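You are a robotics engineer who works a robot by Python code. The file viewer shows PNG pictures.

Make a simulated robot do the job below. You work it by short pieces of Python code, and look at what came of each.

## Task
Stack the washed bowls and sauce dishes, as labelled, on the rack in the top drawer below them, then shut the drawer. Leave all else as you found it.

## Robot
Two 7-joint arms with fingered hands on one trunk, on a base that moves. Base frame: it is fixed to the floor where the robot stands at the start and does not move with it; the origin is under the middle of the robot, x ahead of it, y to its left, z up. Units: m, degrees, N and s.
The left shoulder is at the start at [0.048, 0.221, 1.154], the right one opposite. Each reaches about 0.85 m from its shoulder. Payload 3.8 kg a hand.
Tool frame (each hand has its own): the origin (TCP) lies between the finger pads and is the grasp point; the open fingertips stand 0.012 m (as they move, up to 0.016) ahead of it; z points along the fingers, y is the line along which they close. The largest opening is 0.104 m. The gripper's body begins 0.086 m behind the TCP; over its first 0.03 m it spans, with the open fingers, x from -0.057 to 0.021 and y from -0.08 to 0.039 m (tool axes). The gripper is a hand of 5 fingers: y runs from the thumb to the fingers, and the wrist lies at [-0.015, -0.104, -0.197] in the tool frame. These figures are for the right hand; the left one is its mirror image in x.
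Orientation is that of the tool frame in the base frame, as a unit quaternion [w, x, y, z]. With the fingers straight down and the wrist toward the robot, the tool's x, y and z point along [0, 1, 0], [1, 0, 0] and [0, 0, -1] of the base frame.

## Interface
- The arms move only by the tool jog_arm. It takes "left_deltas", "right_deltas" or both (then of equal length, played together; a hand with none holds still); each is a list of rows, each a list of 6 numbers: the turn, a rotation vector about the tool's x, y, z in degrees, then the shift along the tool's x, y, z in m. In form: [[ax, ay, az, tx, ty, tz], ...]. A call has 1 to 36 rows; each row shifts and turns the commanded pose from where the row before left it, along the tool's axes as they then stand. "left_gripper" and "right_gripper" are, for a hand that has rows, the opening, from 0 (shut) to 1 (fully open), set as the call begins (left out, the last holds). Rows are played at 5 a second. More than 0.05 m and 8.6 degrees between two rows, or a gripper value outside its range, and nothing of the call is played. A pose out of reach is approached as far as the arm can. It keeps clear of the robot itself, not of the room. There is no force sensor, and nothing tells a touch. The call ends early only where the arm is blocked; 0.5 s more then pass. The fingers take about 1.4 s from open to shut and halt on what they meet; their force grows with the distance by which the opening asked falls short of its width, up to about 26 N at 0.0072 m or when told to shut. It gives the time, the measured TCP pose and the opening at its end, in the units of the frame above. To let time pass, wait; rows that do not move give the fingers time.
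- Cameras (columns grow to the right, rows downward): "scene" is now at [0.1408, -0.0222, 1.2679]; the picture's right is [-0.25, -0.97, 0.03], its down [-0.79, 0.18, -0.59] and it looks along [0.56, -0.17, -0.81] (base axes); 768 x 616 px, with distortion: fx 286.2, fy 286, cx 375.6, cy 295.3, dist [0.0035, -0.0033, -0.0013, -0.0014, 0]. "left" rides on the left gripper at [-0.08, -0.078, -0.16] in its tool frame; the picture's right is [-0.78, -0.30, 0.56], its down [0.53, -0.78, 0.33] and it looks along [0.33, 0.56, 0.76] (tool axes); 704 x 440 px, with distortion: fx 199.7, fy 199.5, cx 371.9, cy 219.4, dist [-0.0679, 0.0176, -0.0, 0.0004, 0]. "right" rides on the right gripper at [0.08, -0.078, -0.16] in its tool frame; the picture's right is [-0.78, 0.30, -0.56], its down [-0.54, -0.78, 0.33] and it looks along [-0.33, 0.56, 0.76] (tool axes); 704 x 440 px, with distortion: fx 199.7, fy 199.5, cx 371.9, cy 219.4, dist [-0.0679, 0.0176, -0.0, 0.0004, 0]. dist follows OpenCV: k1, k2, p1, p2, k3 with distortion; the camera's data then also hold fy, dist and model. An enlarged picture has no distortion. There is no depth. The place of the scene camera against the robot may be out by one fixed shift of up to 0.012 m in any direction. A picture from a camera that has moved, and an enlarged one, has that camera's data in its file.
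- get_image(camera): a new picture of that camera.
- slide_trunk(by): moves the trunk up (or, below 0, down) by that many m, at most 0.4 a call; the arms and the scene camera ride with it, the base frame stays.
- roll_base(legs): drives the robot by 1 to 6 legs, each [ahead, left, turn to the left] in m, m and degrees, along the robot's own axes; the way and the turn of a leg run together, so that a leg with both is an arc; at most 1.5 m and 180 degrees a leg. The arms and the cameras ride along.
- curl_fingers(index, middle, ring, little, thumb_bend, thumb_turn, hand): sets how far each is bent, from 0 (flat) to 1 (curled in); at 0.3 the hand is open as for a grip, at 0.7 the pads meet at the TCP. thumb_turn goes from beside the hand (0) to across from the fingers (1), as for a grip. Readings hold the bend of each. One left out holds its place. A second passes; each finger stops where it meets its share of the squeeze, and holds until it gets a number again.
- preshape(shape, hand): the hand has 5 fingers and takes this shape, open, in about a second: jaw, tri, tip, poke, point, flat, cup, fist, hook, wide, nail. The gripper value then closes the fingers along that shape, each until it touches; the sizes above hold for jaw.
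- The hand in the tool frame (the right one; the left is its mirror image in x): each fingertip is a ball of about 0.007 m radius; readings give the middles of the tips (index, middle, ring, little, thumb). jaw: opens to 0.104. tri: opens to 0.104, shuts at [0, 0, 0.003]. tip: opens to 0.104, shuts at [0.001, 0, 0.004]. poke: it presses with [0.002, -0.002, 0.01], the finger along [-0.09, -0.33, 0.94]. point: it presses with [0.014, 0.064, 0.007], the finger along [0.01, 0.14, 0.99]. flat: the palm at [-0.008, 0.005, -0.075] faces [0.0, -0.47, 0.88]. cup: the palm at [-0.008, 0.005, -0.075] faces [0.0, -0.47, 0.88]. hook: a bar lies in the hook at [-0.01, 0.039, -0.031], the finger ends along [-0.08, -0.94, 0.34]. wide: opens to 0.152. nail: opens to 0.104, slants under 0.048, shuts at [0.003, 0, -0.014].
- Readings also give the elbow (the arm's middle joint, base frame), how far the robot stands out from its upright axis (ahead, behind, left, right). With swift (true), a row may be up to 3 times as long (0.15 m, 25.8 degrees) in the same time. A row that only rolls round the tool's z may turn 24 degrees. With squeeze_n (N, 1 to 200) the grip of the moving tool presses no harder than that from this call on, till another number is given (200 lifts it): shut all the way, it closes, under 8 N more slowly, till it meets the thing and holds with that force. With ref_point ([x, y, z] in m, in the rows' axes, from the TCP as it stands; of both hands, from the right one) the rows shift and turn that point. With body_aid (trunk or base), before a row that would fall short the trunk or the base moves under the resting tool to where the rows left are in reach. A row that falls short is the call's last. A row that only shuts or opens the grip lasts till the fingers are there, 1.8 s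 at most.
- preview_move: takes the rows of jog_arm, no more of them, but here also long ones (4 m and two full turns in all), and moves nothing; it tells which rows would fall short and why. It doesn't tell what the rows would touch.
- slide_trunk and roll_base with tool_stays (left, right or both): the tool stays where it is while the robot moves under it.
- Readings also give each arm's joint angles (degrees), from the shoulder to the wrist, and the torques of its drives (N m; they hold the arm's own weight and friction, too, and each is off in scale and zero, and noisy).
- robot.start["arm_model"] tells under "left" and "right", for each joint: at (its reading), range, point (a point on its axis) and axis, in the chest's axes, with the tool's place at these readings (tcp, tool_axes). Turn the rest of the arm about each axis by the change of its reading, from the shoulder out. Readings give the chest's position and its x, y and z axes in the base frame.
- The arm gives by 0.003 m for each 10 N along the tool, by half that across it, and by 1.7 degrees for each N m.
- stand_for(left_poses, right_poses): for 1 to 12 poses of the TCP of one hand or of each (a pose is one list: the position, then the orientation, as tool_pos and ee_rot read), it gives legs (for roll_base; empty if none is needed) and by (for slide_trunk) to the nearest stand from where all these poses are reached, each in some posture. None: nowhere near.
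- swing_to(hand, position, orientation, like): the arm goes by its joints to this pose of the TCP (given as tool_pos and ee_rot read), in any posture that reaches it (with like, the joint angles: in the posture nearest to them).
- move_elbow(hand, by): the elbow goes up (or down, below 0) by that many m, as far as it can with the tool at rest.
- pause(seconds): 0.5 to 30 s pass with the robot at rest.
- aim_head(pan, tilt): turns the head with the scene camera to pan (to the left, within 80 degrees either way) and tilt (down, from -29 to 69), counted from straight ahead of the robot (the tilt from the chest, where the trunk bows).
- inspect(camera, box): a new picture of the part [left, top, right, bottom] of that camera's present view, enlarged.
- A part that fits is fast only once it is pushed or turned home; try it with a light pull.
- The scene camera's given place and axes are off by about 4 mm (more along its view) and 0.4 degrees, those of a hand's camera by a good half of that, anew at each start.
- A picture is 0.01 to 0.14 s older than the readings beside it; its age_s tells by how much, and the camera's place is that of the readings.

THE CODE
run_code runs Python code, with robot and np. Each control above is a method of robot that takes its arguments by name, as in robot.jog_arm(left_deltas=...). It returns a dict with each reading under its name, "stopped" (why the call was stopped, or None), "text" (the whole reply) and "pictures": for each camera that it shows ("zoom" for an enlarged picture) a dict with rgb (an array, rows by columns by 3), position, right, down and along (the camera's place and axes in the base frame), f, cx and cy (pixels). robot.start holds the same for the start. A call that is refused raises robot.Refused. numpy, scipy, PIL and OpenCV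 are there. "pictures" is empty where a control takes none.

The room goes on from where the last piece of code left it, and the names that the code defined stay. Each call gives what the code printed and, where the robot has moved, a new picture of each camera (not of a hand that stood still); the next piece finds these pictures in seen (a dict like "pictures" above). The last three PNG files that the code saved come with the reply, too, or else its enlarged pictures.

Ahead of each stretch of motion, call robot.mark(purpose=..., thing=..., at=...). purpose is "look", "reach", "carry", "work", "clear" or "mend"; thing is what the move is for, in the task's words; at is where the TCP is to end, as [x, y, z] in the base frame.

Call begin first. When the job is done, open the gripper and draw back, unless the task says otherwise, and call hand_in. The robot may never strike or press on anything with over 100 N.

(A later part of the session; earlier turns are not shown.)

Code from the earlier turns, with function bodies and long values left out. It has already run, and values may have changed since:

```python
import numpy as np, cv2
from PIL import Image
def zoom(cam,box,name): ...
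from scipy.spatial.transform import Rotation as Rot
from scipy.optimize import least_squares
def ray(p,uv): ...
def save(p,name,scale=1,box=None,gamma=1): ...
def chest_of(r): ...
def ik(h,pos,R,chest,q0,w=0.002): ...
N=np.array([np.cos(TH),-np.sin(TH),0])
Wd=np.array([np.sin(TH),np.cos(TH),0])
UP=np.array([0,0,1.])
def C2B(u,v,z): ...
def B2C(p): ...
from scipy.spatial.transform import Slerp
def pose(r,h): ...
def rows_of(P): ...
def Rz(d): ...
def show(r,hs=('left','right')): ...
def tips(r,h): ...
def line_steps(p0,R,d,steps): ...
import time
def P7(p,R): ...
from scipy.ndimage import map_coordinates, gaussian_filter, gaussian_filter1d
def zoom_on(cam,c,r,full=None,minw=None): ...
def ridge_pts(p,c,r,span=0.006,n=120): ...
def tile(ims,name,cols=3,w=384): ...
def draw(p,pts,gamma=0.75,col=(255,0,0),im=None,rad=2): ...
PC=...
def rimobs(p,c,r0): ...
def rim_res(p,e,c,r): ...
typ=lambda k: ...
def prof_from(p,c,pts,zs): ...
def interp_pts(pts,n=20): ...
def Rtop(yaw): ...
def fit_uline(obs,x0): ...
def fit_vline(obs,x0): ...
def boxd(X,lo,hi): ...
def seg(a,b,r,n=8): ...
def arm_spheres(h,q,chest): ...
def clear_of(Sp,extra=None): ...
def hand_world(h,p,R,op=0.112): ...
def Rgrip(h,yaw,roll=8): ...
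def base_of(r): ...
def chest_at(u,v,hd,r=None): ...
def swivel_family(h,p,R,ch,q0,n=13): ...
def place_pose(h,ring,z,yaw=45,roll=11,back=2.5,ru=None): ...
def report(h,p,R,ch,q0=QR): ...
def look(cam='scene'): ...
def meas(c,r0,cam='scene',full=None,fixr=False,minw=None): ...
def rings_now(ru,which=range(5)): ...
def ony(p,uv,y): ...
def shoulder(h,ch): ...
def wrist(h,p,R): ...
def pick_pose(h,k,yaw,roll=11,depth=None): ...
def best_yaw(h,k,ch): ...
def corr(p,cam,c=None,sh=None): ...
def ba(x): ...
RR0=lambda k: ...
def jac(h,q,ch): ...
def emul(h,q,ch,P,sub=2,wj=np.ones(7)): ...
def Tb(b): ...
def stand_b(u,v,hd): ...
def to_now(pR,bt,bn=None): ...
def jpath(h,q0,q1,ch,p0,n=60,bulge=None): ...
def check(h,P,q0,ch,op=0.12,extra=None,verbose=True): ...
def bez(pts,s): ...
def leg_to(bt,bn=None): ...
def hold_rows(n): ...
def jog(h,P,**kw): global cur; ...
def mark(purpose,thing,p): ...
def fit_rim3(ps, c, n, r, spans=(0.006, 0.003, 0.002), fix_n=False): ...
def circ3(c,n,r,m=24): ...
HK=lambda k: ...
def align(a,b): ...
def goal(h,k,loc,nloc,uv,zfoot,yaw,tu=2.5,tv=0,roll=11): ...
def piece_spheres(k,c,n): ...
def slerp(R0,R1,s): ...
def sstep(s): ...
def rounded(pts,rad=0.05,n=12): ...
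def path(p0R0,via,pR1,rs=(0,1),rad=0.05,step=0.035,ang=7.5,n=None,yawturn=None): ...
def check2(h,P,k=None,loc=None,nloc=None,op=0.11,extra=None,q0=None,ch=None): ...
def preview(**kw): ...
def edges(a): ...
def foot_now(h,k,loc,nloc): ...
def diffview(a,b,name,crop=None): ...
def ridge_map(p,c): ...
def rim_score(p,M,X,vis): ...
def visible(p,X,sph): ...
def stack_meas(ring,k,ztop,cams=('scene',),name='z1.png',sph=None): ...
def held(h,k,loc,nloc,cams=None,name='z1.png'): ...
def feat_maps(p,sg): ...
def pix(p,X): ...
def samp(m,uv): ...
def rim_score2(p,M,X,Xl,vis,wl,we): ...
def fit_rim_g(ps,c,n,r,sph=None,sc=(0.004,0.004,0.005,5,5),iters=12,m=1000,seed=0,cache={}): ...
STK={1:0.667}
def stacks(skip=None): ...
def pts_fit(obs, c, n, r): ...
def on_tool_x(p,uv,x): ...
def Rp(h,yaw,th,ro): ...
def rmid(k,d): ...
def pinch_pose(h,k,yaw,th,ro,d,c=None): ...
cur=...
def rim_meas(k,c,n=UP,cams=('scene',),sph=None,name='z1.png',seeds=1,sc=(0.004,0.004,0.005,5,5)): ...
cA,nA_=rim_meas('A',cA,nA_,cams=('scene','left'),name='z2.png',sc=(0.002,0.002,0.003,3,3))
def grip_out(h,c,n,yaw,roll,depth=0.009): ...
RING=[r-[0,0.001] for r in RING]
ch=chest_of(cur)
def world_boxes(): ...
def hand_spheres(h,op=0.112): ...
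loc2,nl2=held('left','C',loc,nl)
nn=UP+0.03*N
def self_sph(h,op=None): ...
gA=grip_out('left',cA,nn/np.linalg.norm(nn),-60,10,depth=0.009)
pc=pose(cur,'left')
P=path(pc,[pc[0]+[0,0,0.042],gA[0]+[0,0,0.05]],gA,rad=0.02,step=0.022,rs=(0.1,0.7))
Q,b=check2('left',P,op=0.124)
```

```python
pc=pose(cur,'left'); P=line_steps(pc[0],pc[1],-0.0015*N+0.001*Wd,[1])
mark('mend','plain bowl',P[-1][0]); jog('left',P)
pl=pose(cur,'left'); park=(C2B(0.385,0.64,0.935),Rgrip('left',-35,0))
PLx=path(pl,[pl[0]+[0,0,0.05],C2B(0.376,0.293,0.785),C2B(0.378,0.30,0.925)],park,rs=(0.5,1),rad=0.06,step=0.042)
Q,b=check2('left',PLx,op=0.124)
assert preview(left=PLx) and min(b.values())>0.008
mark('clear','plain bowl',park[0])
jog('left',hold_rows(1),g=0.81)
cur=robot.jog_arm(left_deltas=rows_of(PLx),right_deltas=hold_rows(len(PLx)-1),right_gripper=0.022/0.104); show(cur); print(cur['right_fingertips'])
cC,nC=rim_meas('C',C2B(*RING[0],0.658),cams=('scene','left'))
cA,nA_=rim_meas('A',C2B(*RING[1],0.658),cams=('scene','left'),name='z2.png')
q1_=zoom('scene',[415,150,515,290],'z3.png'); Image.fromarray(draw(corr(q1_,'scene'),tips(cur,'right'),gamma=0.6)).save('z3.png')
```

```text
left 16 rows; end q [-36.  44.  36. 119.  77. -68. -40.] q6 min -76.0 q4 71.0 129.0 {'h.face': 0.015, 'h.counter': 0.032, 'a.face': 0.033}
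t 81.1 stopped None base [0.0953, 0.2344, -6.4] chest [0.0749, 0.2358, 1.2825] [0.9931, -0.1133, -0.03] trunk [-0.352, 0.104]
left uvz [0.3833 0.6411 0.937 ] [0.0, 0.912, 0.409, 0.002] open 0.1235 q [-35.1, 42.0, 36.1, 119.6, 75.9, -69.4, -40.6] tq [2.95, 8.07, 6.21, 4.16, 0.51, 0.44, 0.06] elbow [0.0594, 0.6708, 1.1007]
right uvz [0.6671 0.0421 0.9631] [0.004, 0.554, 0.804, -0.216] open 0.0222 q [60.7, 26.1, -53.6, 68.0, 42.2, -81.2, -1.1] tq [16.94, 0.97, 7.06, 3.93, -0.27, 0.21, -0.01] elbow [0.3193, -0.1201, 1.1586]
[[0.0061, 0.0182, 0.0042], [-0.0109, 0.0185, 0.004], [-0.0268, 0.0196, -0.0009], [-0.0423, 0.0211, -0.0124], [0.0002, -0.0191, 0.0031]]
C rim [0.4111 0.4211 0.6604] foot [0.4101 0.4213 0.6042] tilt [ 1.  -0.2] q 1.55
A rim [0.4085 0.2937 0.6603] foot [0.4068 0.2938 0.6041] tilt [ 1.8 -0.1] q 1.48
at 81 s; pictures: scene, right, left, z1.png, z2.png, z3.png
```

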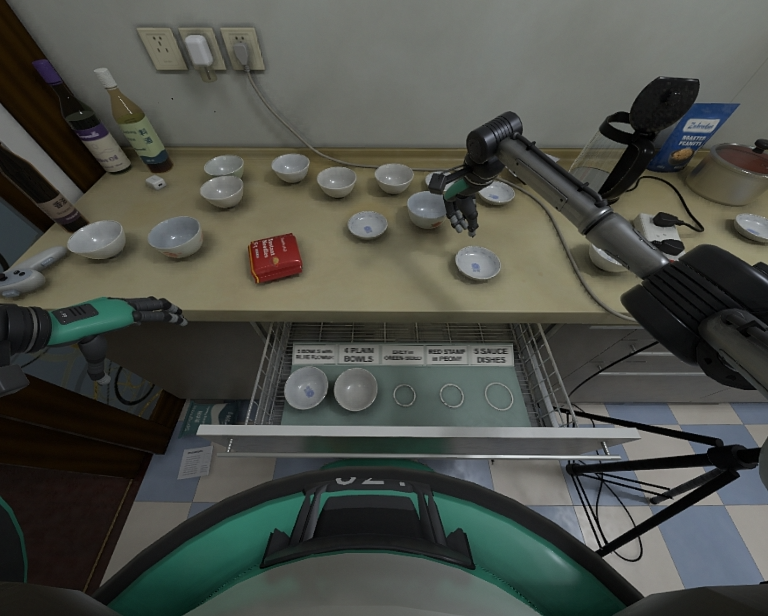

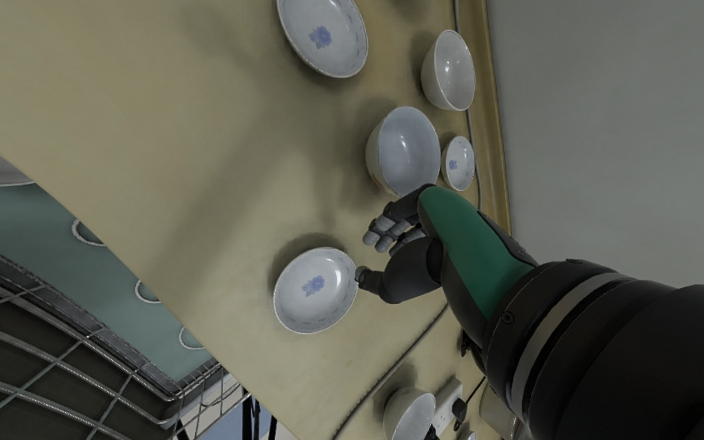

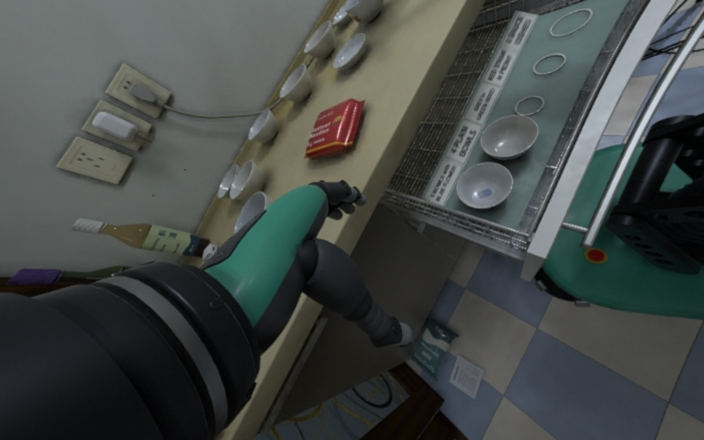

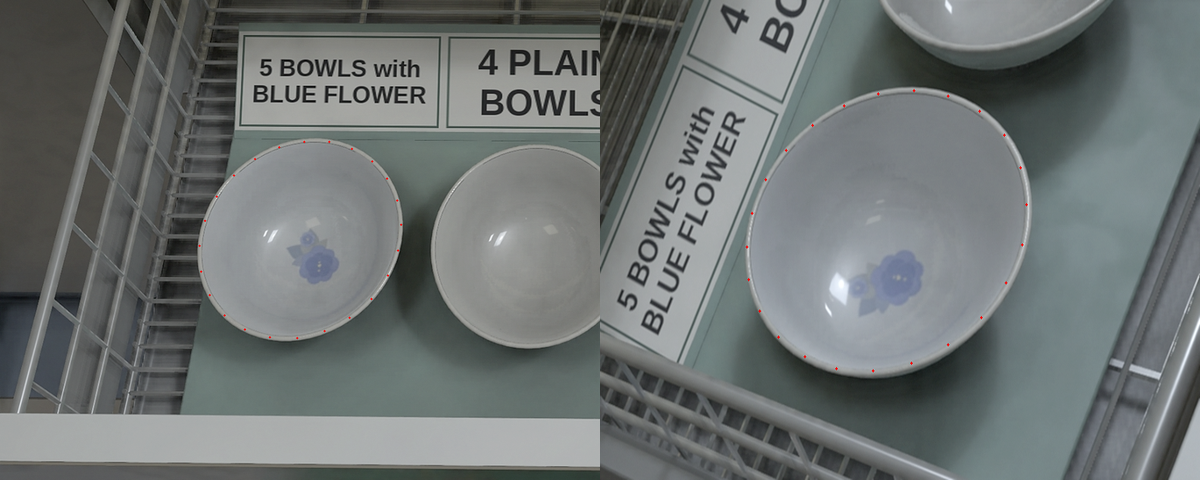

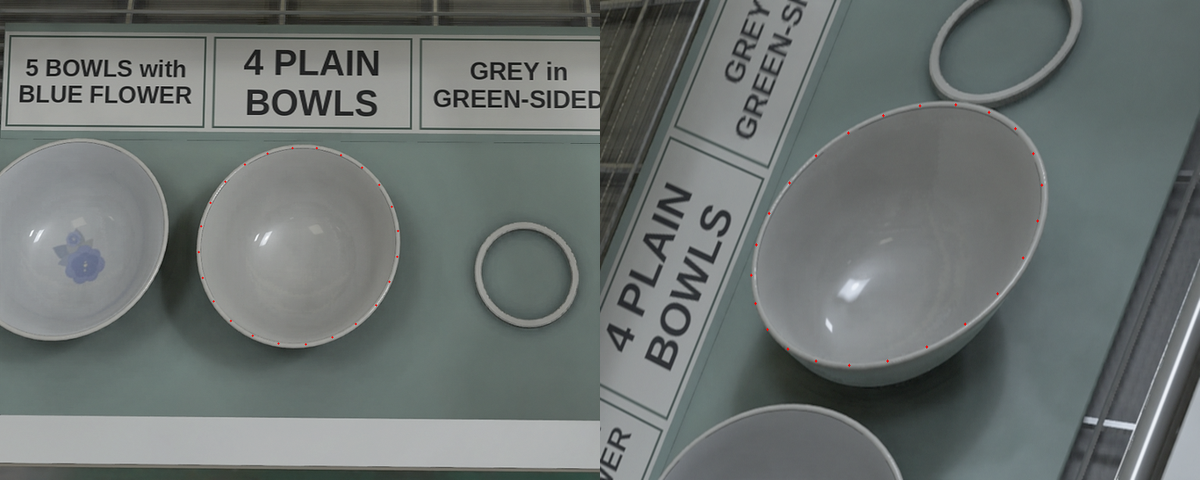

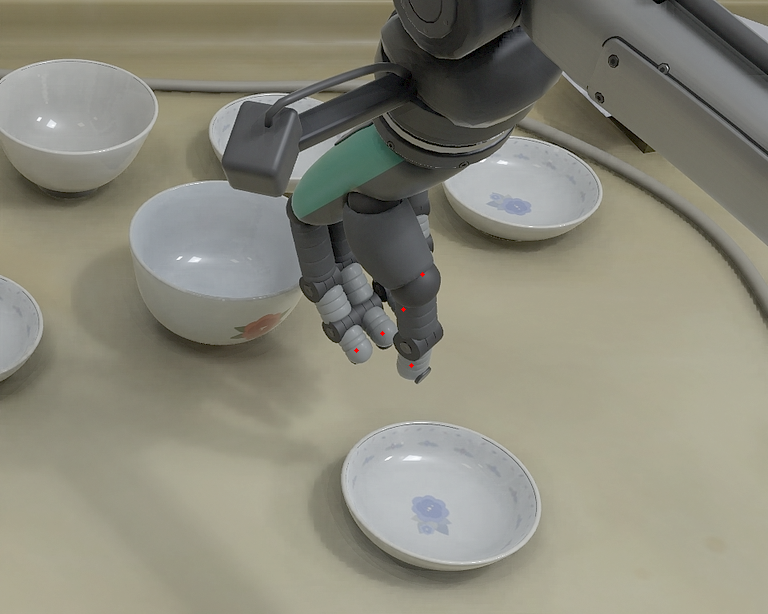

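```python
ZM=0.604; STK={0:0.661,1:0.661}; LEFT=list('BDEFGHIJKLMNOPQR')
def obst(skip=None,ring=None):
    o=stacks(ring)
    for k in LEFT:
        if k!=skip: o[k]=(B2C(PC[k])[:2],RR0(k)+0.0012,PC[k][2]+0.001)
    return o
x,q,p=meas(PC['D'],RR0('D'),'right'); print('D',B2C(x[:3]-PC['D']),x[3],q)
x2,q,p=meas(PC['D'],RR0('D'),'scene'); print('D',B2C(x2[:3]-PC['D']),x2[3],q)
PC['D']=(x[:3]+x2[:3])/2
gD=pinch_pose('right','D',25,20,-15,0.008)
P=path(pose(cur,'right'),[gD[0]-gD[1][:,2]*0.022+UP*0.004],gD,step=0.014,rad=0.01)
Q,b=check2('right',P,op=0.022,extra=obst('D'))
mark('reach','sauce dish',gD[0]); jog('right',P); show(cur,['right']); print(B2C(gD[0]))
def tiprep(h,k):
    T=tips(cur,h)-PC[k]; print('open',cur[h+'_opening'],'dz',T[:,2].round(4),'r',np.linalg.norm(T[:,:2],axis=1).round(4))
tiprep('right','D')
p0,R0=pose(cur,'right'); loc=R0.T@(PC['D']-p0); nl=R0.T@UP
jog('right',hold_rows(1),g=0,squeeze_n=200); tiprep('right','D'); print(cur['right_fingertips'],cur['right_joint torques'])
r1=zoom('right',[270,200,450,350],'z2.png'); save(r1,'z2.png',gamma=0.6,scale=1.5)
r2=zoom('scene',[435,215,520,290],'z3.png'); save(r2,'z3.png',gamma=0.6)
```

```text
D [-0.0005  0.0011  0.    ] 0.049943419165753046 0.95
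D [-0.0003 -0.0006  0.    ] 0.04984784597069473 1.0
right 6 rows; end q [ 56.  27. -55.  66.  41. -74.  -2.] q6 min -81.0 q4 66.0 68.0 {'h.counter': 0.002, 'h.B': 0.027}
t 83.2 stopped None base [0.0953, 0.2344, -6.4] chest [0.0742, 0.2366, 1.2814] [0.9931, -0.1134, -0.0306] trunk [-0.352, 0.104]
right uvz [0.661  0.031  0.9074] [0.004, 0.554, 0.804, -0.216] open 0.0222 q [56.9, 27.1, -56.2, 66.0, 41.7, -74.4, -0.7] tq [16.81, 0.88, 6.88, 4.12, -0.34, 0.15, 0.02] elbow [0.3067, -0.1262, 1.1388]
[0.6603 0.031  0.9063]
open 0.0222 dz [-0.0153 -0.0111 -0.0031  0.0106 -0.0001] r [0.0632 0.0657 0.0732 0.084  0.0288]
open 0.0 dz [-0.0104 -0.0057  0.0036  0.0176 -0.0038] r [0.0501 0.0536 0.0555 0.0686 0.0411]
[[0.0047, 0.0042, 0.0046], [-0.0112, 0.005, 0.0034], [-0.0269, -0.001, -0.0004], [-0.0431, 0.0017, -0.0124], [-0.0005, -0.0064, 0.0027]] [16.62, 1.48, 7.04, 3.88, -0.23, 0.2, -0.05]
at 85 s; pictures: scene, right, z2.png, z3.png
```

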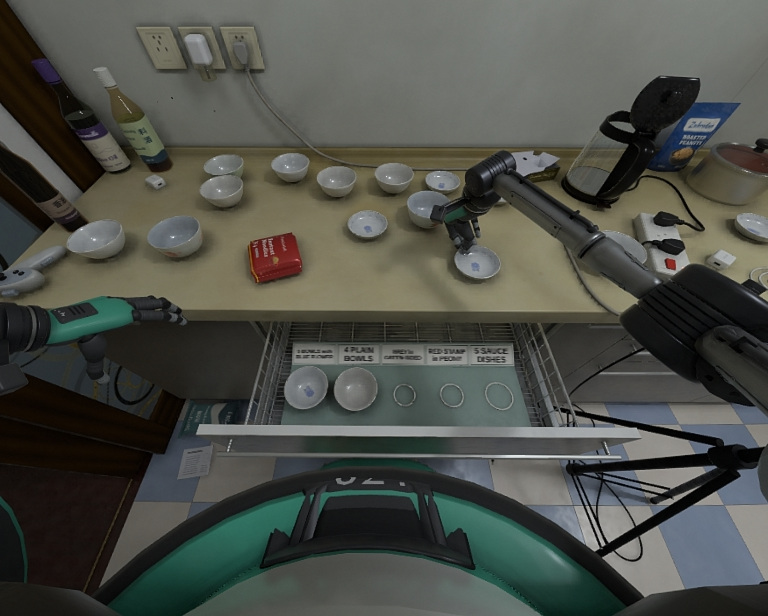

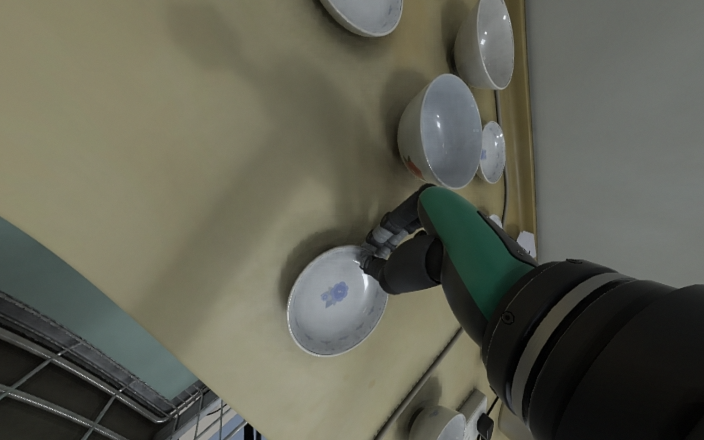

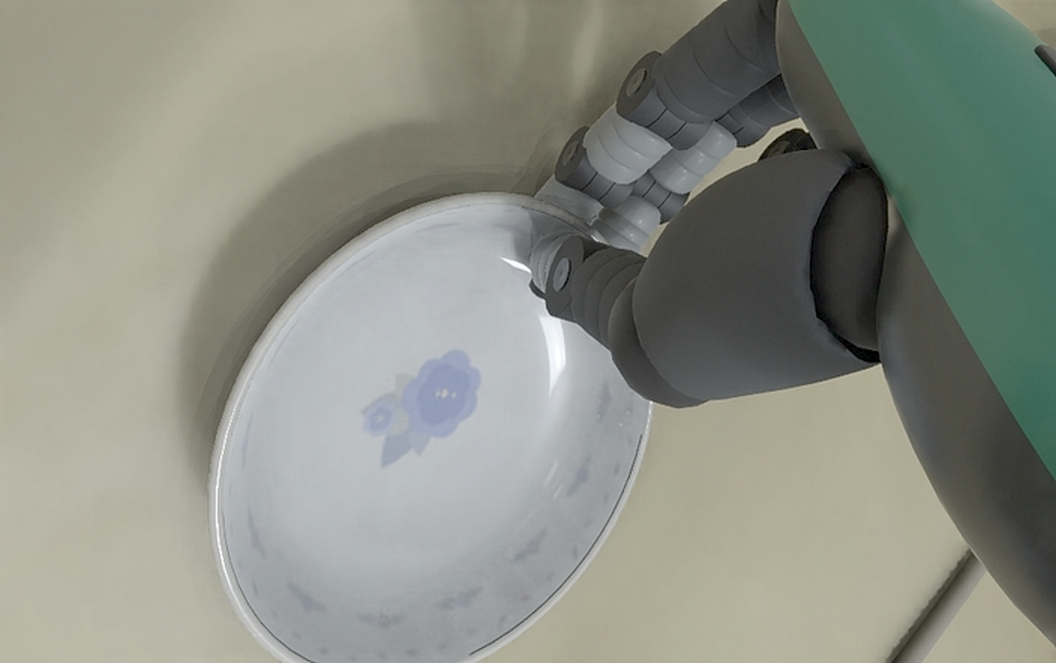

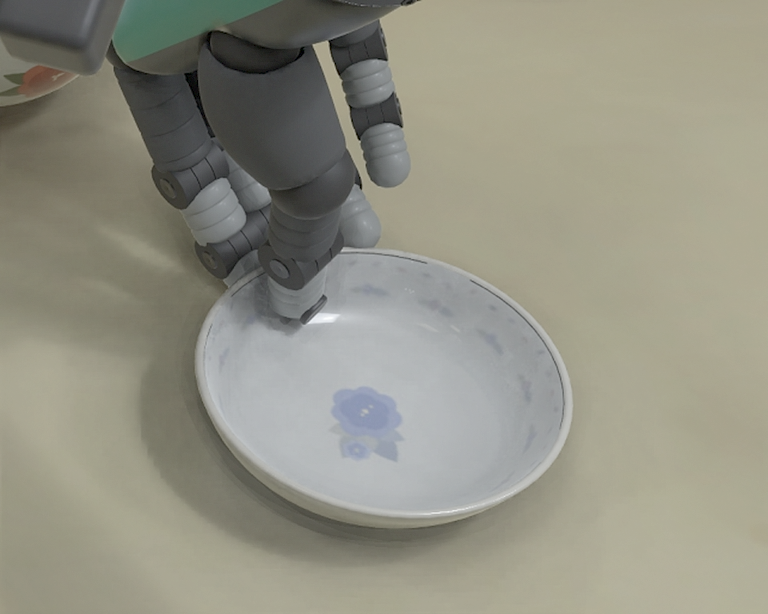

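```python
pc=pose(cur,'right'); P=line_steps(pc[0],pc[1],UP,[0.003,0.006,0.006,0.003])
mark('carry','sauce dish',P[-1][0]); jog('right',P); show(cur,['right']); print(cur['right_fingertips'])
def held(h,k,loc,nloc,cams=None,name='z1.png',sc=(0.003,0.003,0.006,7,7),seeds=2):
    p,R=pose(cur,h);c=p+R@loc;n=R@nloc
    ps=[corr(zoom_on(cam,c,RR0(k)*1.1),cam) for cam in (cams or [h,'scene'])]
    sph=self_sph(h)
    c2,n2,q=max([fit_rim_g(ps,c,n,RR0(k),sph,sc=sc,seed=s) for s in range(seeds)],key=lambda o:o[2])
    tile([draw(pp,circ3(c2,n2,RR0(k)),rad=1) for pp in ps],name,cols=len(ps),w=600)
    print('held',k,'shift',B2C(c2-c).round(4),'tilt',np.degrees(np.arcsin(B2C(n2)[:2])).round(1),'q',round(q,2),'loc',(R.T@(c2-p)).round(4),(R.T@n2).round(3))
    return R.T@(c2-p),R.T@n2
loc2,nl2=held('right','D',loc,nl); print(loc,nl,foot_now('right','D',loc2,nl2))
r3=zoom('right',[270,200,450,350],'z2.png'); diffview(r1,r3,'z2.png')
```

```text
t 86.2 stopped None base [0.0953, 0.2344, -6.4] chest [0.0743, 0.2365, 1.2814] [0.9931, -0.1134, -0.0308] trunk [-0.352, 0.104]
right uvz [0.6602 0.0311 0.925 ] [0.004, 0.554, 0.804, -0.216] open 0.0 q [57.8, 27.8, -55.5, 67.9, 42.3, -76.5, -0.6] tq [16.41, 1.71, 7.3, 4.21, -0.38, 0.15, 0.0] elbow [0.3076, -0.1305, 1.1437]
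[[0.0058, 0.005, 0.0037], [-0.0121, 0.0046, 0.0031], [-0.027, -0.0024, -0.0016], [-0.0431, 0.0017, -0.0124], [0.0002, -0.0069, 0.002]]
held D shift [ 0.0003  0.002  -0.0037] tilt [-0.5 -1.1] q 0.98 loc [ 0.0051 -0.0439  0.0151] [-0.257 -0.358 -0.898]
[ 0.0026 -0.0462  0.0126] [-0.2458 -0.3429 -0.9067] (array([0.6177, 0.0129, 0.8979]), array([-0.5398, -1.0677]))
at 86 s; pictures: scene, right, z1.png, z2.png
```

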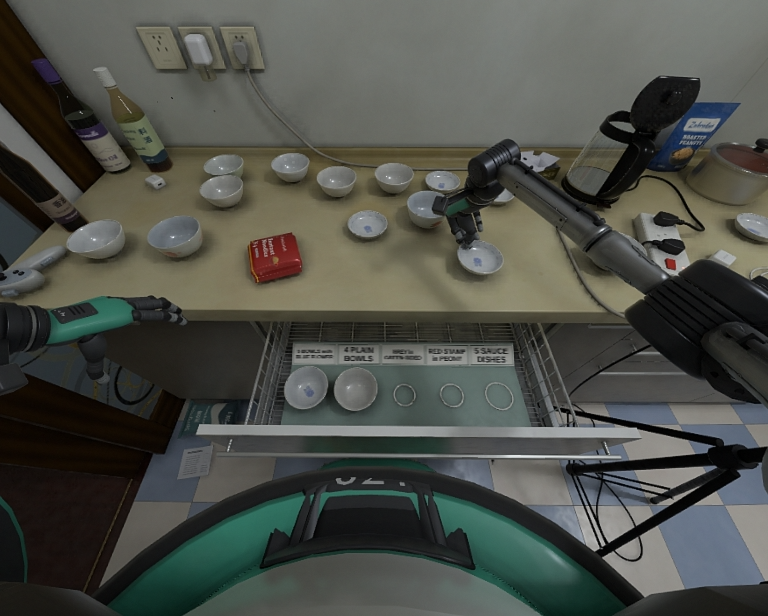

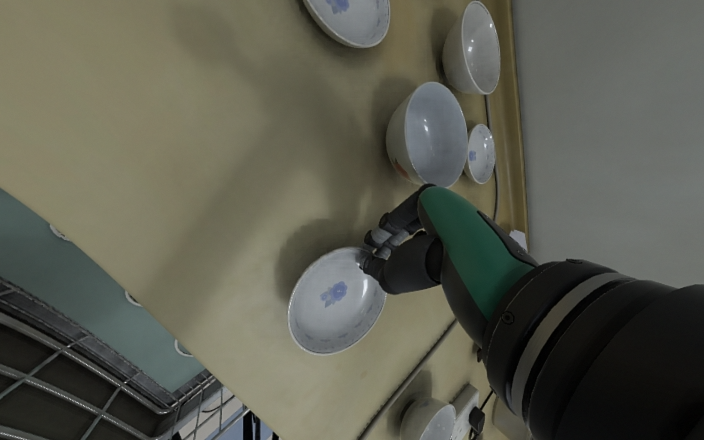

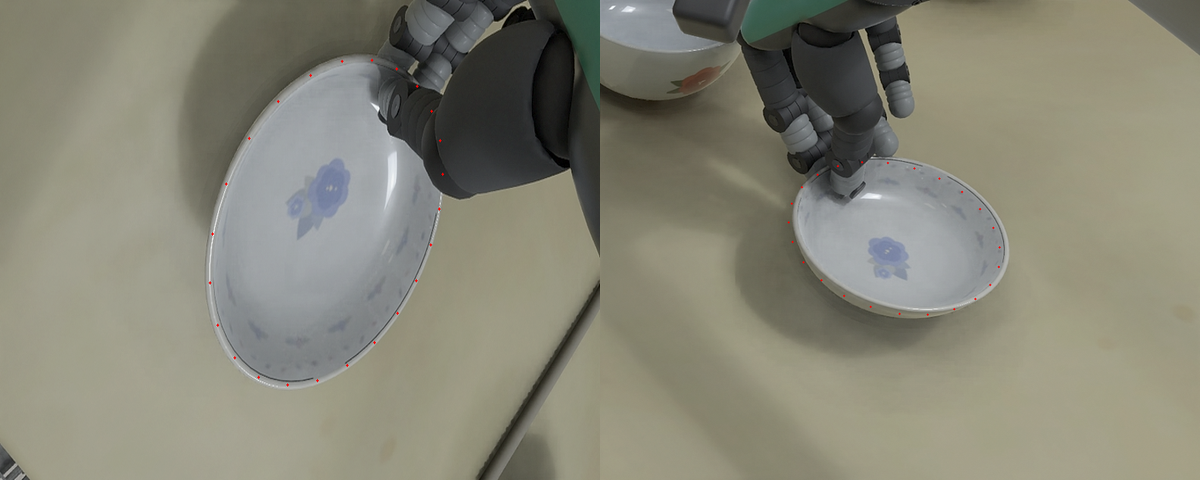

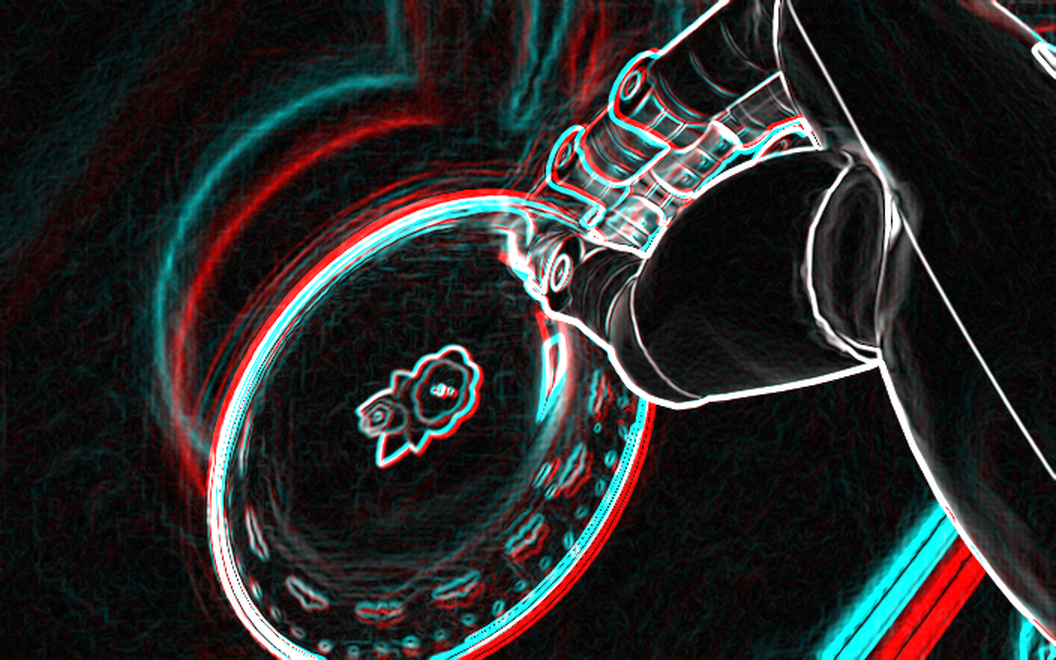

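```python
def frame_of(n):
    a=np.cross([0,1,0],n);a/=np.linalg.norm(a);return np.c_[a,np.cross(n,a),n]
def cam_in(p,c,F):
    q=dict(p);q['position']=F.T@(np.array(p['position'])-c)
    for k in('right','down','along'): q[k]=F.T@np.array(p[k])
    return q
def rim_points(p,g,c,n,r,span,vis,m=120):
    X=circ3(c,n,r,m);uv,dep=pix(p,X);tg=np.roll(uv,-1,0)-np.roll(uv,1,0);nr=np.c_[tg[:,1],-tg[:,0]];nr/=np.linalg.norm(nr,axis=1,keepdims=True)
    pxm=p['f']/dep.mean();s=np.arange(-span*pxm-10,span*pxm+10,0.5)
    xy=uv[:,None]+s[None,:,None]*nr[:,None];v=map_coordinates(g,[xy[...,1].ravel(),xy[...,0].ravel()],order=1,mode='nearest').reshape(m,-1)
    d=-gaussian_filter1d(v,max(0.0006*pxm,1.0)*2,order=2,axis=1);d[:,abs(s)>span*pxm]=-1e9
    i=d.argmax(1);e=xy[np.arange(m),i];H,Wi=g.shape
    ok=(vis>0)&(e[:,0]>2)&(e[:,0]<Wi-3)&(e[:,1]>2)&(e[:,1]<H-3)&(v[np.arange(m),i]>0.62*np.percentile(v[np.arange(m),i],85))
    return e[ok]
def cone_res(rays,o,c,n,r):
    t=((c-o)@n)/(rays@n);d=o+rays*t[:,None]-c;dn=np.linalg.norm(d,axis=1);nn=d/dn[:,None]
    a=rays@n;b=(rays*nn).sum(1);return (dn-r)*np.abs(a)/np.hypot(a,b)
def ls_rim(E,c,n,r,fs,wt=0.002):
    F=frame_of(n)
    def f(y):
        nn=F@np.r_[y[3:],1.];nn/=np.linalg.norm(nn)
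        return np.concatenate([cone_res(v,o,c+y[:3],nn,r) for v,o in E]+[y[3:]*wt])
    s=least_squares(f,np.zeros(5),loss='cauchy',f_scale=fs,x_scale=[.003]*3+[.05]*2,max_nfev=25)
    nn=F@np.r_[s.x[3:],1.];return c+s.x[:3],nn/np.linalg.norm(nn),s.fun[:-2]
def fit_view(p,c,n,r,sph=None,wide=1):
    g=gaussian_filter(p['rgb'][:,:,2].astype(float),0.8);vis=visible(p,circ3(c,n,r,120),sph);o=np.array(p['position']);best=None
    starts=[(0,0,0)]+[tuple(0.005*wide*s*a) for a in(np.array(p['right']),np.array(p['down'])) for s in(1,-1)]
    for d in starts:
        cc,nn=c+np.array(d),n
        for sp,wt in[(0.006*wide,0.02),(0.004,0.005),(0.002,0.002),(0.0012,0.001)]:
            e=rim_points(p,g,cc,nn,r,sp,vis)
            if len(e)<12: break
            E=[(ray(p,e),o)];cc,nn,res=ls_rim(E,cc,nn,r,max(sp/6,0.0003),wt)
        else:
            sc=(abs(res)<0.0004).sum()/max(vis.sum(),1)
            if best is None or sc>best[2]: best=(cc,nn,sc,(E[0][0][abs(res)<0.0006],o))
            if sc>0.85: break
    return best
def fit_multi(k,c,n,cams,sph,name,wide=1,tag=''):
    r=RR0(k);ps=[corr(zoom_on(cam,c,r*(1.05+0.1*wide)),cam) for cam in cams];fv=[fit_view(p,c,n,r,sph,wide) for p in ps]
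    rep=lambda c,n:'rim %s foot %s tilt %s'%(B2C(c).round(4),B2C(c-n*HK(k)).round(4),np.degrees(np.arcsin(B2C(n)[:2])).round(1))
    for cam,o in zip(cams,fv): print('  ',cam,rep(o[0],o[1]) if o else None,'q',round(o[2],2) if o else '')
    good=[o for o in fv if o and o[2]>0.45] or [max([o for o in fv if o],key=lambda o:o[2])]
    if len(good)>1: c2,n2,res=ls_rim([o[3] for o in good],np.mean([o[0] for o in good],0),np.mean([o[1] for o in good],0),r,0.002)
    else: c2,n2=good[0][:2]
    print(tag,k,rep(c2,n2))
    tile([draw(p,circ3(c2,n2,r),rad=1,im=draw(p,circ3(o[0],o[1],r,25),col=(0,255,0),rad=1) if o else None) for p,o in zip(ps,fv)],name,cols=len(ps),w=560)
    return c2,n2
def held(h,k,loc,nloc,cams=None,name='z1.png',wide=1):
    p,R=pose(cur,h);c2,n2=fit_multi(k,p+R@loc,R@nloc,cams or [h,'scene'],self_sph(h),name,wide,'held')
    l,nn=R.T@(c2-p),R.T@n2;print('   loc',l.round(4),'change',(l-loc).round(4),np.degrees(np.arccos(np.clip(nn@nloc,-1,1))).round(1));return l,nn
t0=time.time(); loc2,nl2=held('right','D',loc,nl); print(time.time()-t0)
fit_multi('C',cC,UP,['scene','left'],None,'z2.png'); fit_multi('A',cA,UP,['scene','left'],None,'z3.png');
```

```text
right rim [0.6169 0.0101 0.923 ] foot [0.6175 0.0104 0.8959] tilt [-1.1 -0.6] q 0.76
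   scene rim [0.617  0.0103 0.9291] foot [0.6172 0.011  0.9019] tilt [-0.4 -1.3] q 0.9
held D rim [0.6179 0.0111 0.9278] foot [0.6186 0.0125 0.9007] tilt [-1.5 -3. ]
   loc [ 0.0031 -0.045   0.013 ] change [0.0005 0.0012 0.0004] 3.4
6.650915861129761
   scene rim [0.4104 0.4205 0.6628] foot [0.4103 0.4204 0.6066] tilt [0.1 0.1] q 1.0
   left rim [0.4106 0.4209 0.6603] foot [0.4104 0.4204 0.6041] tilt [0.2 0.5] q 1.0
 C rim [0.4107 0.421  0.6609] foot [0.4108 0.421  0.6047] tilt [-0.   0.1]
   scene rim [0.408  0.2936 0.6612] foot [0.4082 0.2933 0.605 ] tilt [-0.2  0.3] q 1.0
   left rim [0.4078 0.2926 0.6594] foot [0.4078 0.2925 0.6032] tilt [0.  0.1] q 1.0
 A rim [0.4078 0.2936 0.6609] foot [0.4077 0.2938 0.6047] tilt [ 0.1 -0.2]
at 86 s; pictures: z1.png, z2.png, z3.png
```

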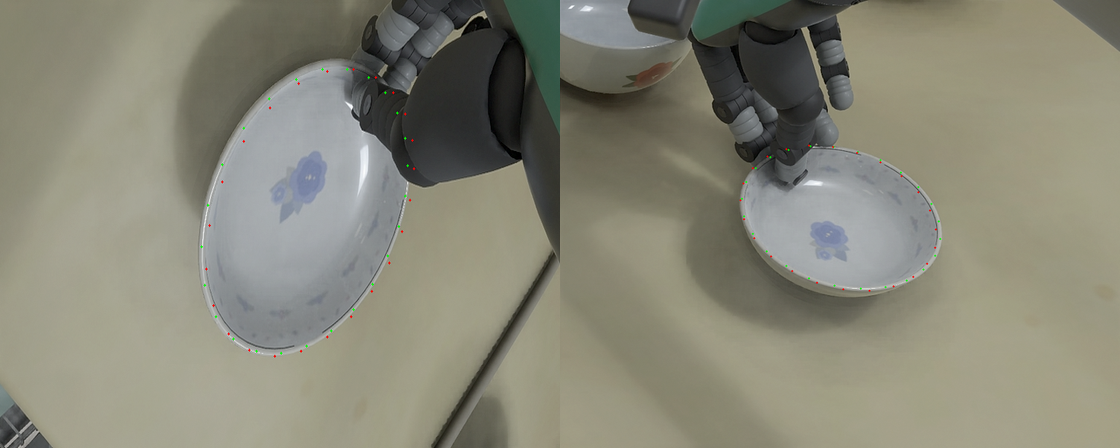

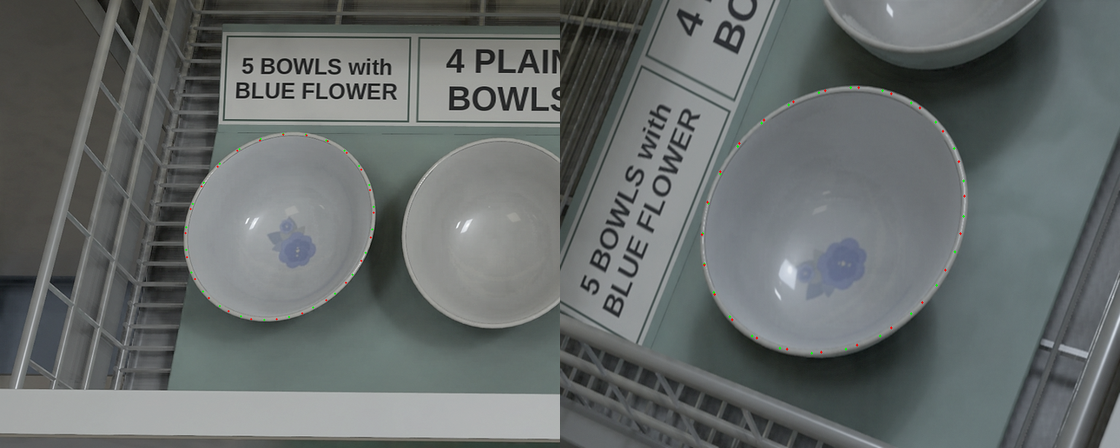

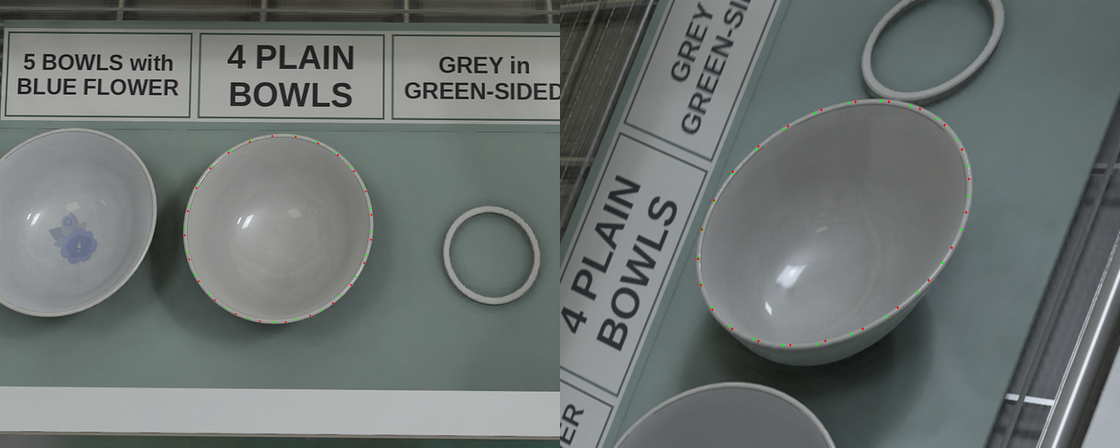

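```python
def edge_points(p,G,c,n,r,span,vis,m=120):
    X=circ3(c,n,r,m);uv,dep=pix(p,X);tg=np.roll(uv,-1,0)-np.roll(uv,1,0);nr=np.c_[tg[:,1],-tg[:,0]];nr/=np.linalg.norm(nr,axis=1,keepdims=True)
    nr*=np.sign(((uv-uv.mean(0))*nr).sum(1,keepdims=True))
    pxm=p['f']/dep;s=np.arange(-span*pxm.mean()-8,span*pxm.mean()+8,0.5)
    u0=uv+nr*(0.001*pxm)[:,None];xy=u0[:,None]+s[None,:,None]*nr[:,None]
    d=0
    for ch in G:
        v=map_coordinates(ch,[xy[...,1].ravel(),xy[...,0].ravel()],order=1,mode='nearest').reshape(m,-1); d=d+gaussian_filter1d(v,2.0,order=1,axis=1)**2
    d[:,abs(s)>span*pxm.mean()]=-1;i=d.argmax(1);e=xy[np.arange(m),i]-nr*(0.001*pxm)[:,None];H,Wi=G[0].shape
    w=p['position']-X;w/=np.linalg.norm(w,axis=1,keepdims=True);fin=(w*(-(X-c)/r*0.93+n*0.37)).sum(1)
    ok=(vis>0)&(fin>-0.02)&(e[:,0]>2)&(e[:,0]<Wi-3)&(e[:,1]>2)&(e[:,1]<H-3)
    return e[ok]
def fit_view_e(p,c,n,r,sph=None,wide=1):
    g=np.log(gaussian_filter(p['rgb'].astype(float),(0.7,0.7,0))+10);G=[g.mean(2)*0.35,(g[:,:,2]-g[:,:,0])*1.5,(g[:,:,1]-g[:,:,0])*2.5]
    vis=visible(p,circ3(c,n,r,120),sph);o=np.array(p['position']);best=None
    for d in [(0,0,0)]+[tuple(0.005*wide*s*a) for a in(np.array(p['right']),np.array(p['down'])) for s in(1,-1)]:
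        cc,nn=c+np.array(d),n
        for sp,wt in[(0.007*wide,0.02),(0.004,0.004),(0.002,0.001),(0.0012,0.0005)]:
            e=edge_points(p,G,cc,nn,r,sp,vis)
            if len(e)<12: break
            E=[(ray(p,e),o)];cc,nn,res=ls_rim(E,cc,nn,r,max(sp/6,0.0003),wt)
        else:
            sc=(abs(res)<0.0003).sum()/max(len(e),50)
            if best is None or sc>best[2]: best=(cc,nn,sc,(E[0][0][abs(res)<0.0005],o))
            if sc>0.85: break
    return best
def fit_multi(k,c,n,cams,sph,name,wide=1,tag='',edge=('left','right')):
    r=RR0(k);ps=[corr(zoom_on(cam,c,r*(1.05+0.1*wide)),cam) for cam in cams]
    fv=[(fit_view_e if cam in edge else fit_view)(p,c,n,r,sph,wide) for p,cam in zip(ps,cams)]
    rep=lambda c,n:'rim %s foot %s tilt %s'%(B2C(c).round(4),B2C(c-n*HK(k)).round(4),np.degrees(np.arcsin(B2C(n)[:2])).round(1))
    for cam,o in zip(cams,fv): print('  ',cam,rep(o[0],o[1]) if o else None,'q',round(o[2],2) if o else '')
    good=[o for o in fv if o and o[2]>0.6] or [max([o for o in fv if o],key=lambda o:o[2])]
    c2=np.mean([o[0] for o in good],0);n2=np.mean([o[1] for o in good],0);n2/=np.linalg.norm(n2)
    print(tag,k,rep(c2,n2))
    tile([draw(p,circ3(c2,n2,r),rad=1,im=draw(p,circ3(o[0],o[1],r,25),col=(0,255,0),rad=1) if o else None) for p,o in zip(ps,fv)],name,cols=len(ps),w=560)
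    return c2,n2
loc,nl=held('right','D',loc,nl)
def goal2(h,k,loc,nloc,uv,zfoot,yaw,lift=0,tu=0,tv=0):
    # yaw: azimuth of the pinch from the piece's middle; lift: tilt that raises the pinched side
    e=Rz(yaw)@N; nd=UP-np.tan(np.radians(lift))*e+np.tan(np.radians(tu))*N+np.tan(np.radians(tv))*Wd; nd/=np.linalg.norm(nd)
    a=-loc-nloc*(-loc@nloc);a/=np.linalg.norm(a); e=e-nd*(e@nd);e/=np.linalg.norm(e)
    R=np.c_[e,np.cross(nd,e),nd]@np.c_[a,np.cross(nloc,a),nloc].T
    return C2B(uv[0],uv[1],zfoot)+nd*HK(k)-R@loc,R
ch=chest_of(cur)
for yaw in [-15,0,15,30,45]:
    g=goal2('right','D',loc,nl,RING[4],ZM,yaw); q,e1,e2=ik('right',*g,ch,cur['right_joint angles'])
    print(yaw,{k:v for k,v in clear_of(hand_world('right',*g,0.02),stacks()).items() if v<0.06},{k:v for k,v in clear_of(arm_spheres('right',q,ch)).items() if v<0.06},q.round(),round(e1,4))
```

```text
right rim [0.6173 0.013  0.9257] foot [0.6173 0.0136 0.8986] tilt [ 0.1 -1.3] q 0.87
   scene rim [0.6169 0.0104 0.9292] foot [0.6171 0.011  0.902 ] tilt [-0.4 -1.4] q 0.91
held D rim [0.6171 0.0117 0.9275] foot [0.6172 0.0123 0.9003] tilt [-0.1 -1.3]
   loc [ 0.0041 -0.0453  0.0133] change [0.0015 0.0009 0.0007] 1.3
-15 {'counter': 0.026, 'railR': 0.032} {'counter': 0.015} [ 22.  36. -54.  62.  21. -52.  44.] 0.0
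0 {'counter': 0.035, 'railR': 0.05} {'counter': 0.024} [ 21.  38. -56.  65.  21. -47.  33.] 0.0
15 {'counter': 0.044} {'counter': 0.035} [ 21.  39. -59.  68.  22. -42.  21.] 0.0
30 {'face': 0.055, 'counter': 0.054, 'railF': 0.055} {'counter': 0.046} [ 21.  42. -62.  70.  26. -37.   8.] 0.0
45 {'face': 0.026, 'railF': 0.035} {'face': 0.059, 'counter': 0.057} [ 23.  44. -68.  73.  32. -32.  -6.] 0.0
at 86 s; pictures: z1.png
```

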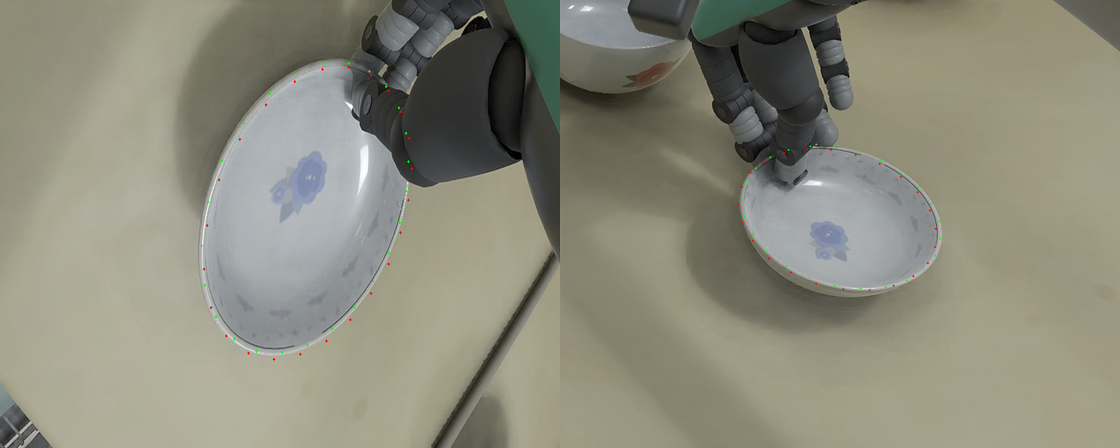

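```python
def ramp_resample(D,step,ang,a=3):
    # like resample, with a longer run-up and slow-down
    c=[0]
    for (p0,R0),(p1,R1) in zip(D[:-1],D[1:]): c.append(c[-1]+max(np.linalg.norm(p1-p0)/step,np.degrees(Rot.from_matrix(R0.T@R1).magnitude())/ang,1e-6))
    c=np.array(c);n=max(int(np.ceil(c[-1]))+a,2);w=np.minimum(1,np.minimum(np.arange(1,n+1),np.arange(n,0,-1))/(a+1))
    s=np.clip(np.r_[0,np.cumsum(w)]/w.sum()*c[-1],0,c[-1]);Pp=np.array([d[0] for d in D]);sl=Slerp(c,Rot.from_matrix([d[1] for d in D]))
    return [(np.array([np.interp(x,c,Pp[:,k]) for k in range(3)]),sl(x).as_matrix()) for x in s]
def kpath(K,rad=0.06,step=0.035,ang=7.0,a=2,ref=np.zeros(3)):
    # K: key poses; the point ref (tool frame) runs along rounded straight lines, the turn is spread between keys
    pts=np.array([p+R@ref for p,R in K]);X=rounded(pts,rad)
    c=np.r_[0,np.cumsum(np.linalg.norm(np.diff(X,axis=0),axis=1))];c/=c[-1];cc=np.linspace(0,1,240);X=np.c_[tuple(np.interp(cc,c,X[:,i]) for i in range(3))]
    ck=np.r_[0,np.cumsum(np.linalg.norm(np.diff(pts,axis=0),axis=1))];ck/=ck[-1]
    Rs=Slerp(ck,Rot.from_matrix([R for p,R in K]))(np.clip(cc,0,1));qs=Rs.as_quat()
    for i in range(1,len(qs)):
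        if qs[i]@qs[i-1]<0: qs[i]*=-1
    q2=np.array([qs[i-min(12,i,len(qs)-1-i):i+min(12,i,len(qs)-1-i)+1].mean(0) for i in range(len(qs))]);Rm=Rot.from_quat(q2).as_matrix()
    return ramp_resample([(x-R@ref,R) for x,R in zip(X,Rm)],step,ang,a)
def piece_pose(R,loc,u,v,z): return C2B(u,v,z)-R@loc,R
def best_u(h,R,loc,nloc,k,v,zs,op=0.0,extra=None):
    best=None
    for u in np.arange(0.34,0.43,0.005):
        m=9
        for z in zs:
            p,_=piece_pose(R,loc,u,v,z);Sp=hand_world(h,p,R,op)
            if k: Sp=np.r_[Sp,piece_spheres(k,p+R@loc,R@nloc)]
            m=min(m,min(clear_of(Sp,extra).values()))
        if best is None or m>best[1]: best=(u,m)
    return best
g=goal2('right','D',loc,nl,RING[4],ZM+0.014,25)
print(best_u('right',g[1],loc,nl,'D',RING[4][1],np.arange(0.74,0.92,0.02)))
pc=pose(cur,'right');c0=B2C(pc[0]+pc[1]@loc)
K=[pc,piece_pose(pc[1],loc,c0[0]-0.02,c0[1],0.965),piece_pose(g[1],loc,0.358,-0.085,0.965),piece_pose(g[1],loc,0.358,-0.09,0.745),(g[0]+[0,0,0.03],g[1]),g]
P=kpath(K,ref=loc,step=0.03,rad=0.05)
Q,b=check2('right',P,'D',loc,nl,op=0.0,extra=obst('D',4))
if preview(right=P) and min(b.values())>0.012:
    mark('carry','sauce dish',g[0]); jog('right',P); show(cur,['right']); LEFT.remove('D')
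    print(clear_of(arm_spheres('right',cur['right_joint angles'],chest_of(cur))),foot_now('right','D',loc,nl),RING[4])
    loc2,nl2=held('right','D',loc,nl)
```

```text
(np.float64(0.36500000000000005), 0.016)
right 23 rows; end q [ 22.  44. -63.  74.  25. -40.  15.] q6 min -85.0 q4 68.0 132.0 {'h.face': 0.045, 'h.counter': 0.018, 'h.B': 0.038, 'a.counter': 0.042}
  piece {'face': 0.026, 'counter': 0.016, 'railR': 0.044, 'railF': 0.02}
t 91.2 stopped None base [0.0953, 0.2344, -6.4] chest [0.0737, 0.2357, 1.281] [0.9931, -0.1134, -0.0302] trunk [-0.352, 0.104]
right uvz [ 0.4508 -0.0707  0.6431] [0.007, 0.545, 0.807, -0.225] open 0.0 q [21.9, 43.6, -62.1, 73.5, 26.2, -40.3, 13.3] tq [8.94, 5.68, 6.15, 3.47, -0.31, 0.18, 0.01] elbow [0.1589, -0.1802, 1.0691]
{'face': 0.075, 'bar': 0.121, 'counter': 0.041, 'railR': 0.146, 'railL': 0.53, 'railF': 0.119} (array([ 0.408 , -0.0908,  0.619 ]), array([ 0.2772, -0.3036])) [ 0.4076 -0.0909]
   right rim [ 0.4075 -0.093   0.6443] foot [ 0.4087 -0.0923  0.6172] tilt [-2.6 -1.3] q 0.85
   scene rim [ 0.4068 -0.0927  0.6464] foot [ 0.4079 -0.0921  0.6193] tilt [-2.3 -1.2] q 0.97
held D rim [ 0.4071 -0.0928  0.6454] foot [ 0.4083 -0.0922  0.6182] tilt [-2.4 -1.3]
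   loc [ 0.0032 -0.0466  0.015 ] change [-0.0009 -0.0013  0.0017] 2.9
at 91 s; pictures: scene, right, z1.png
```

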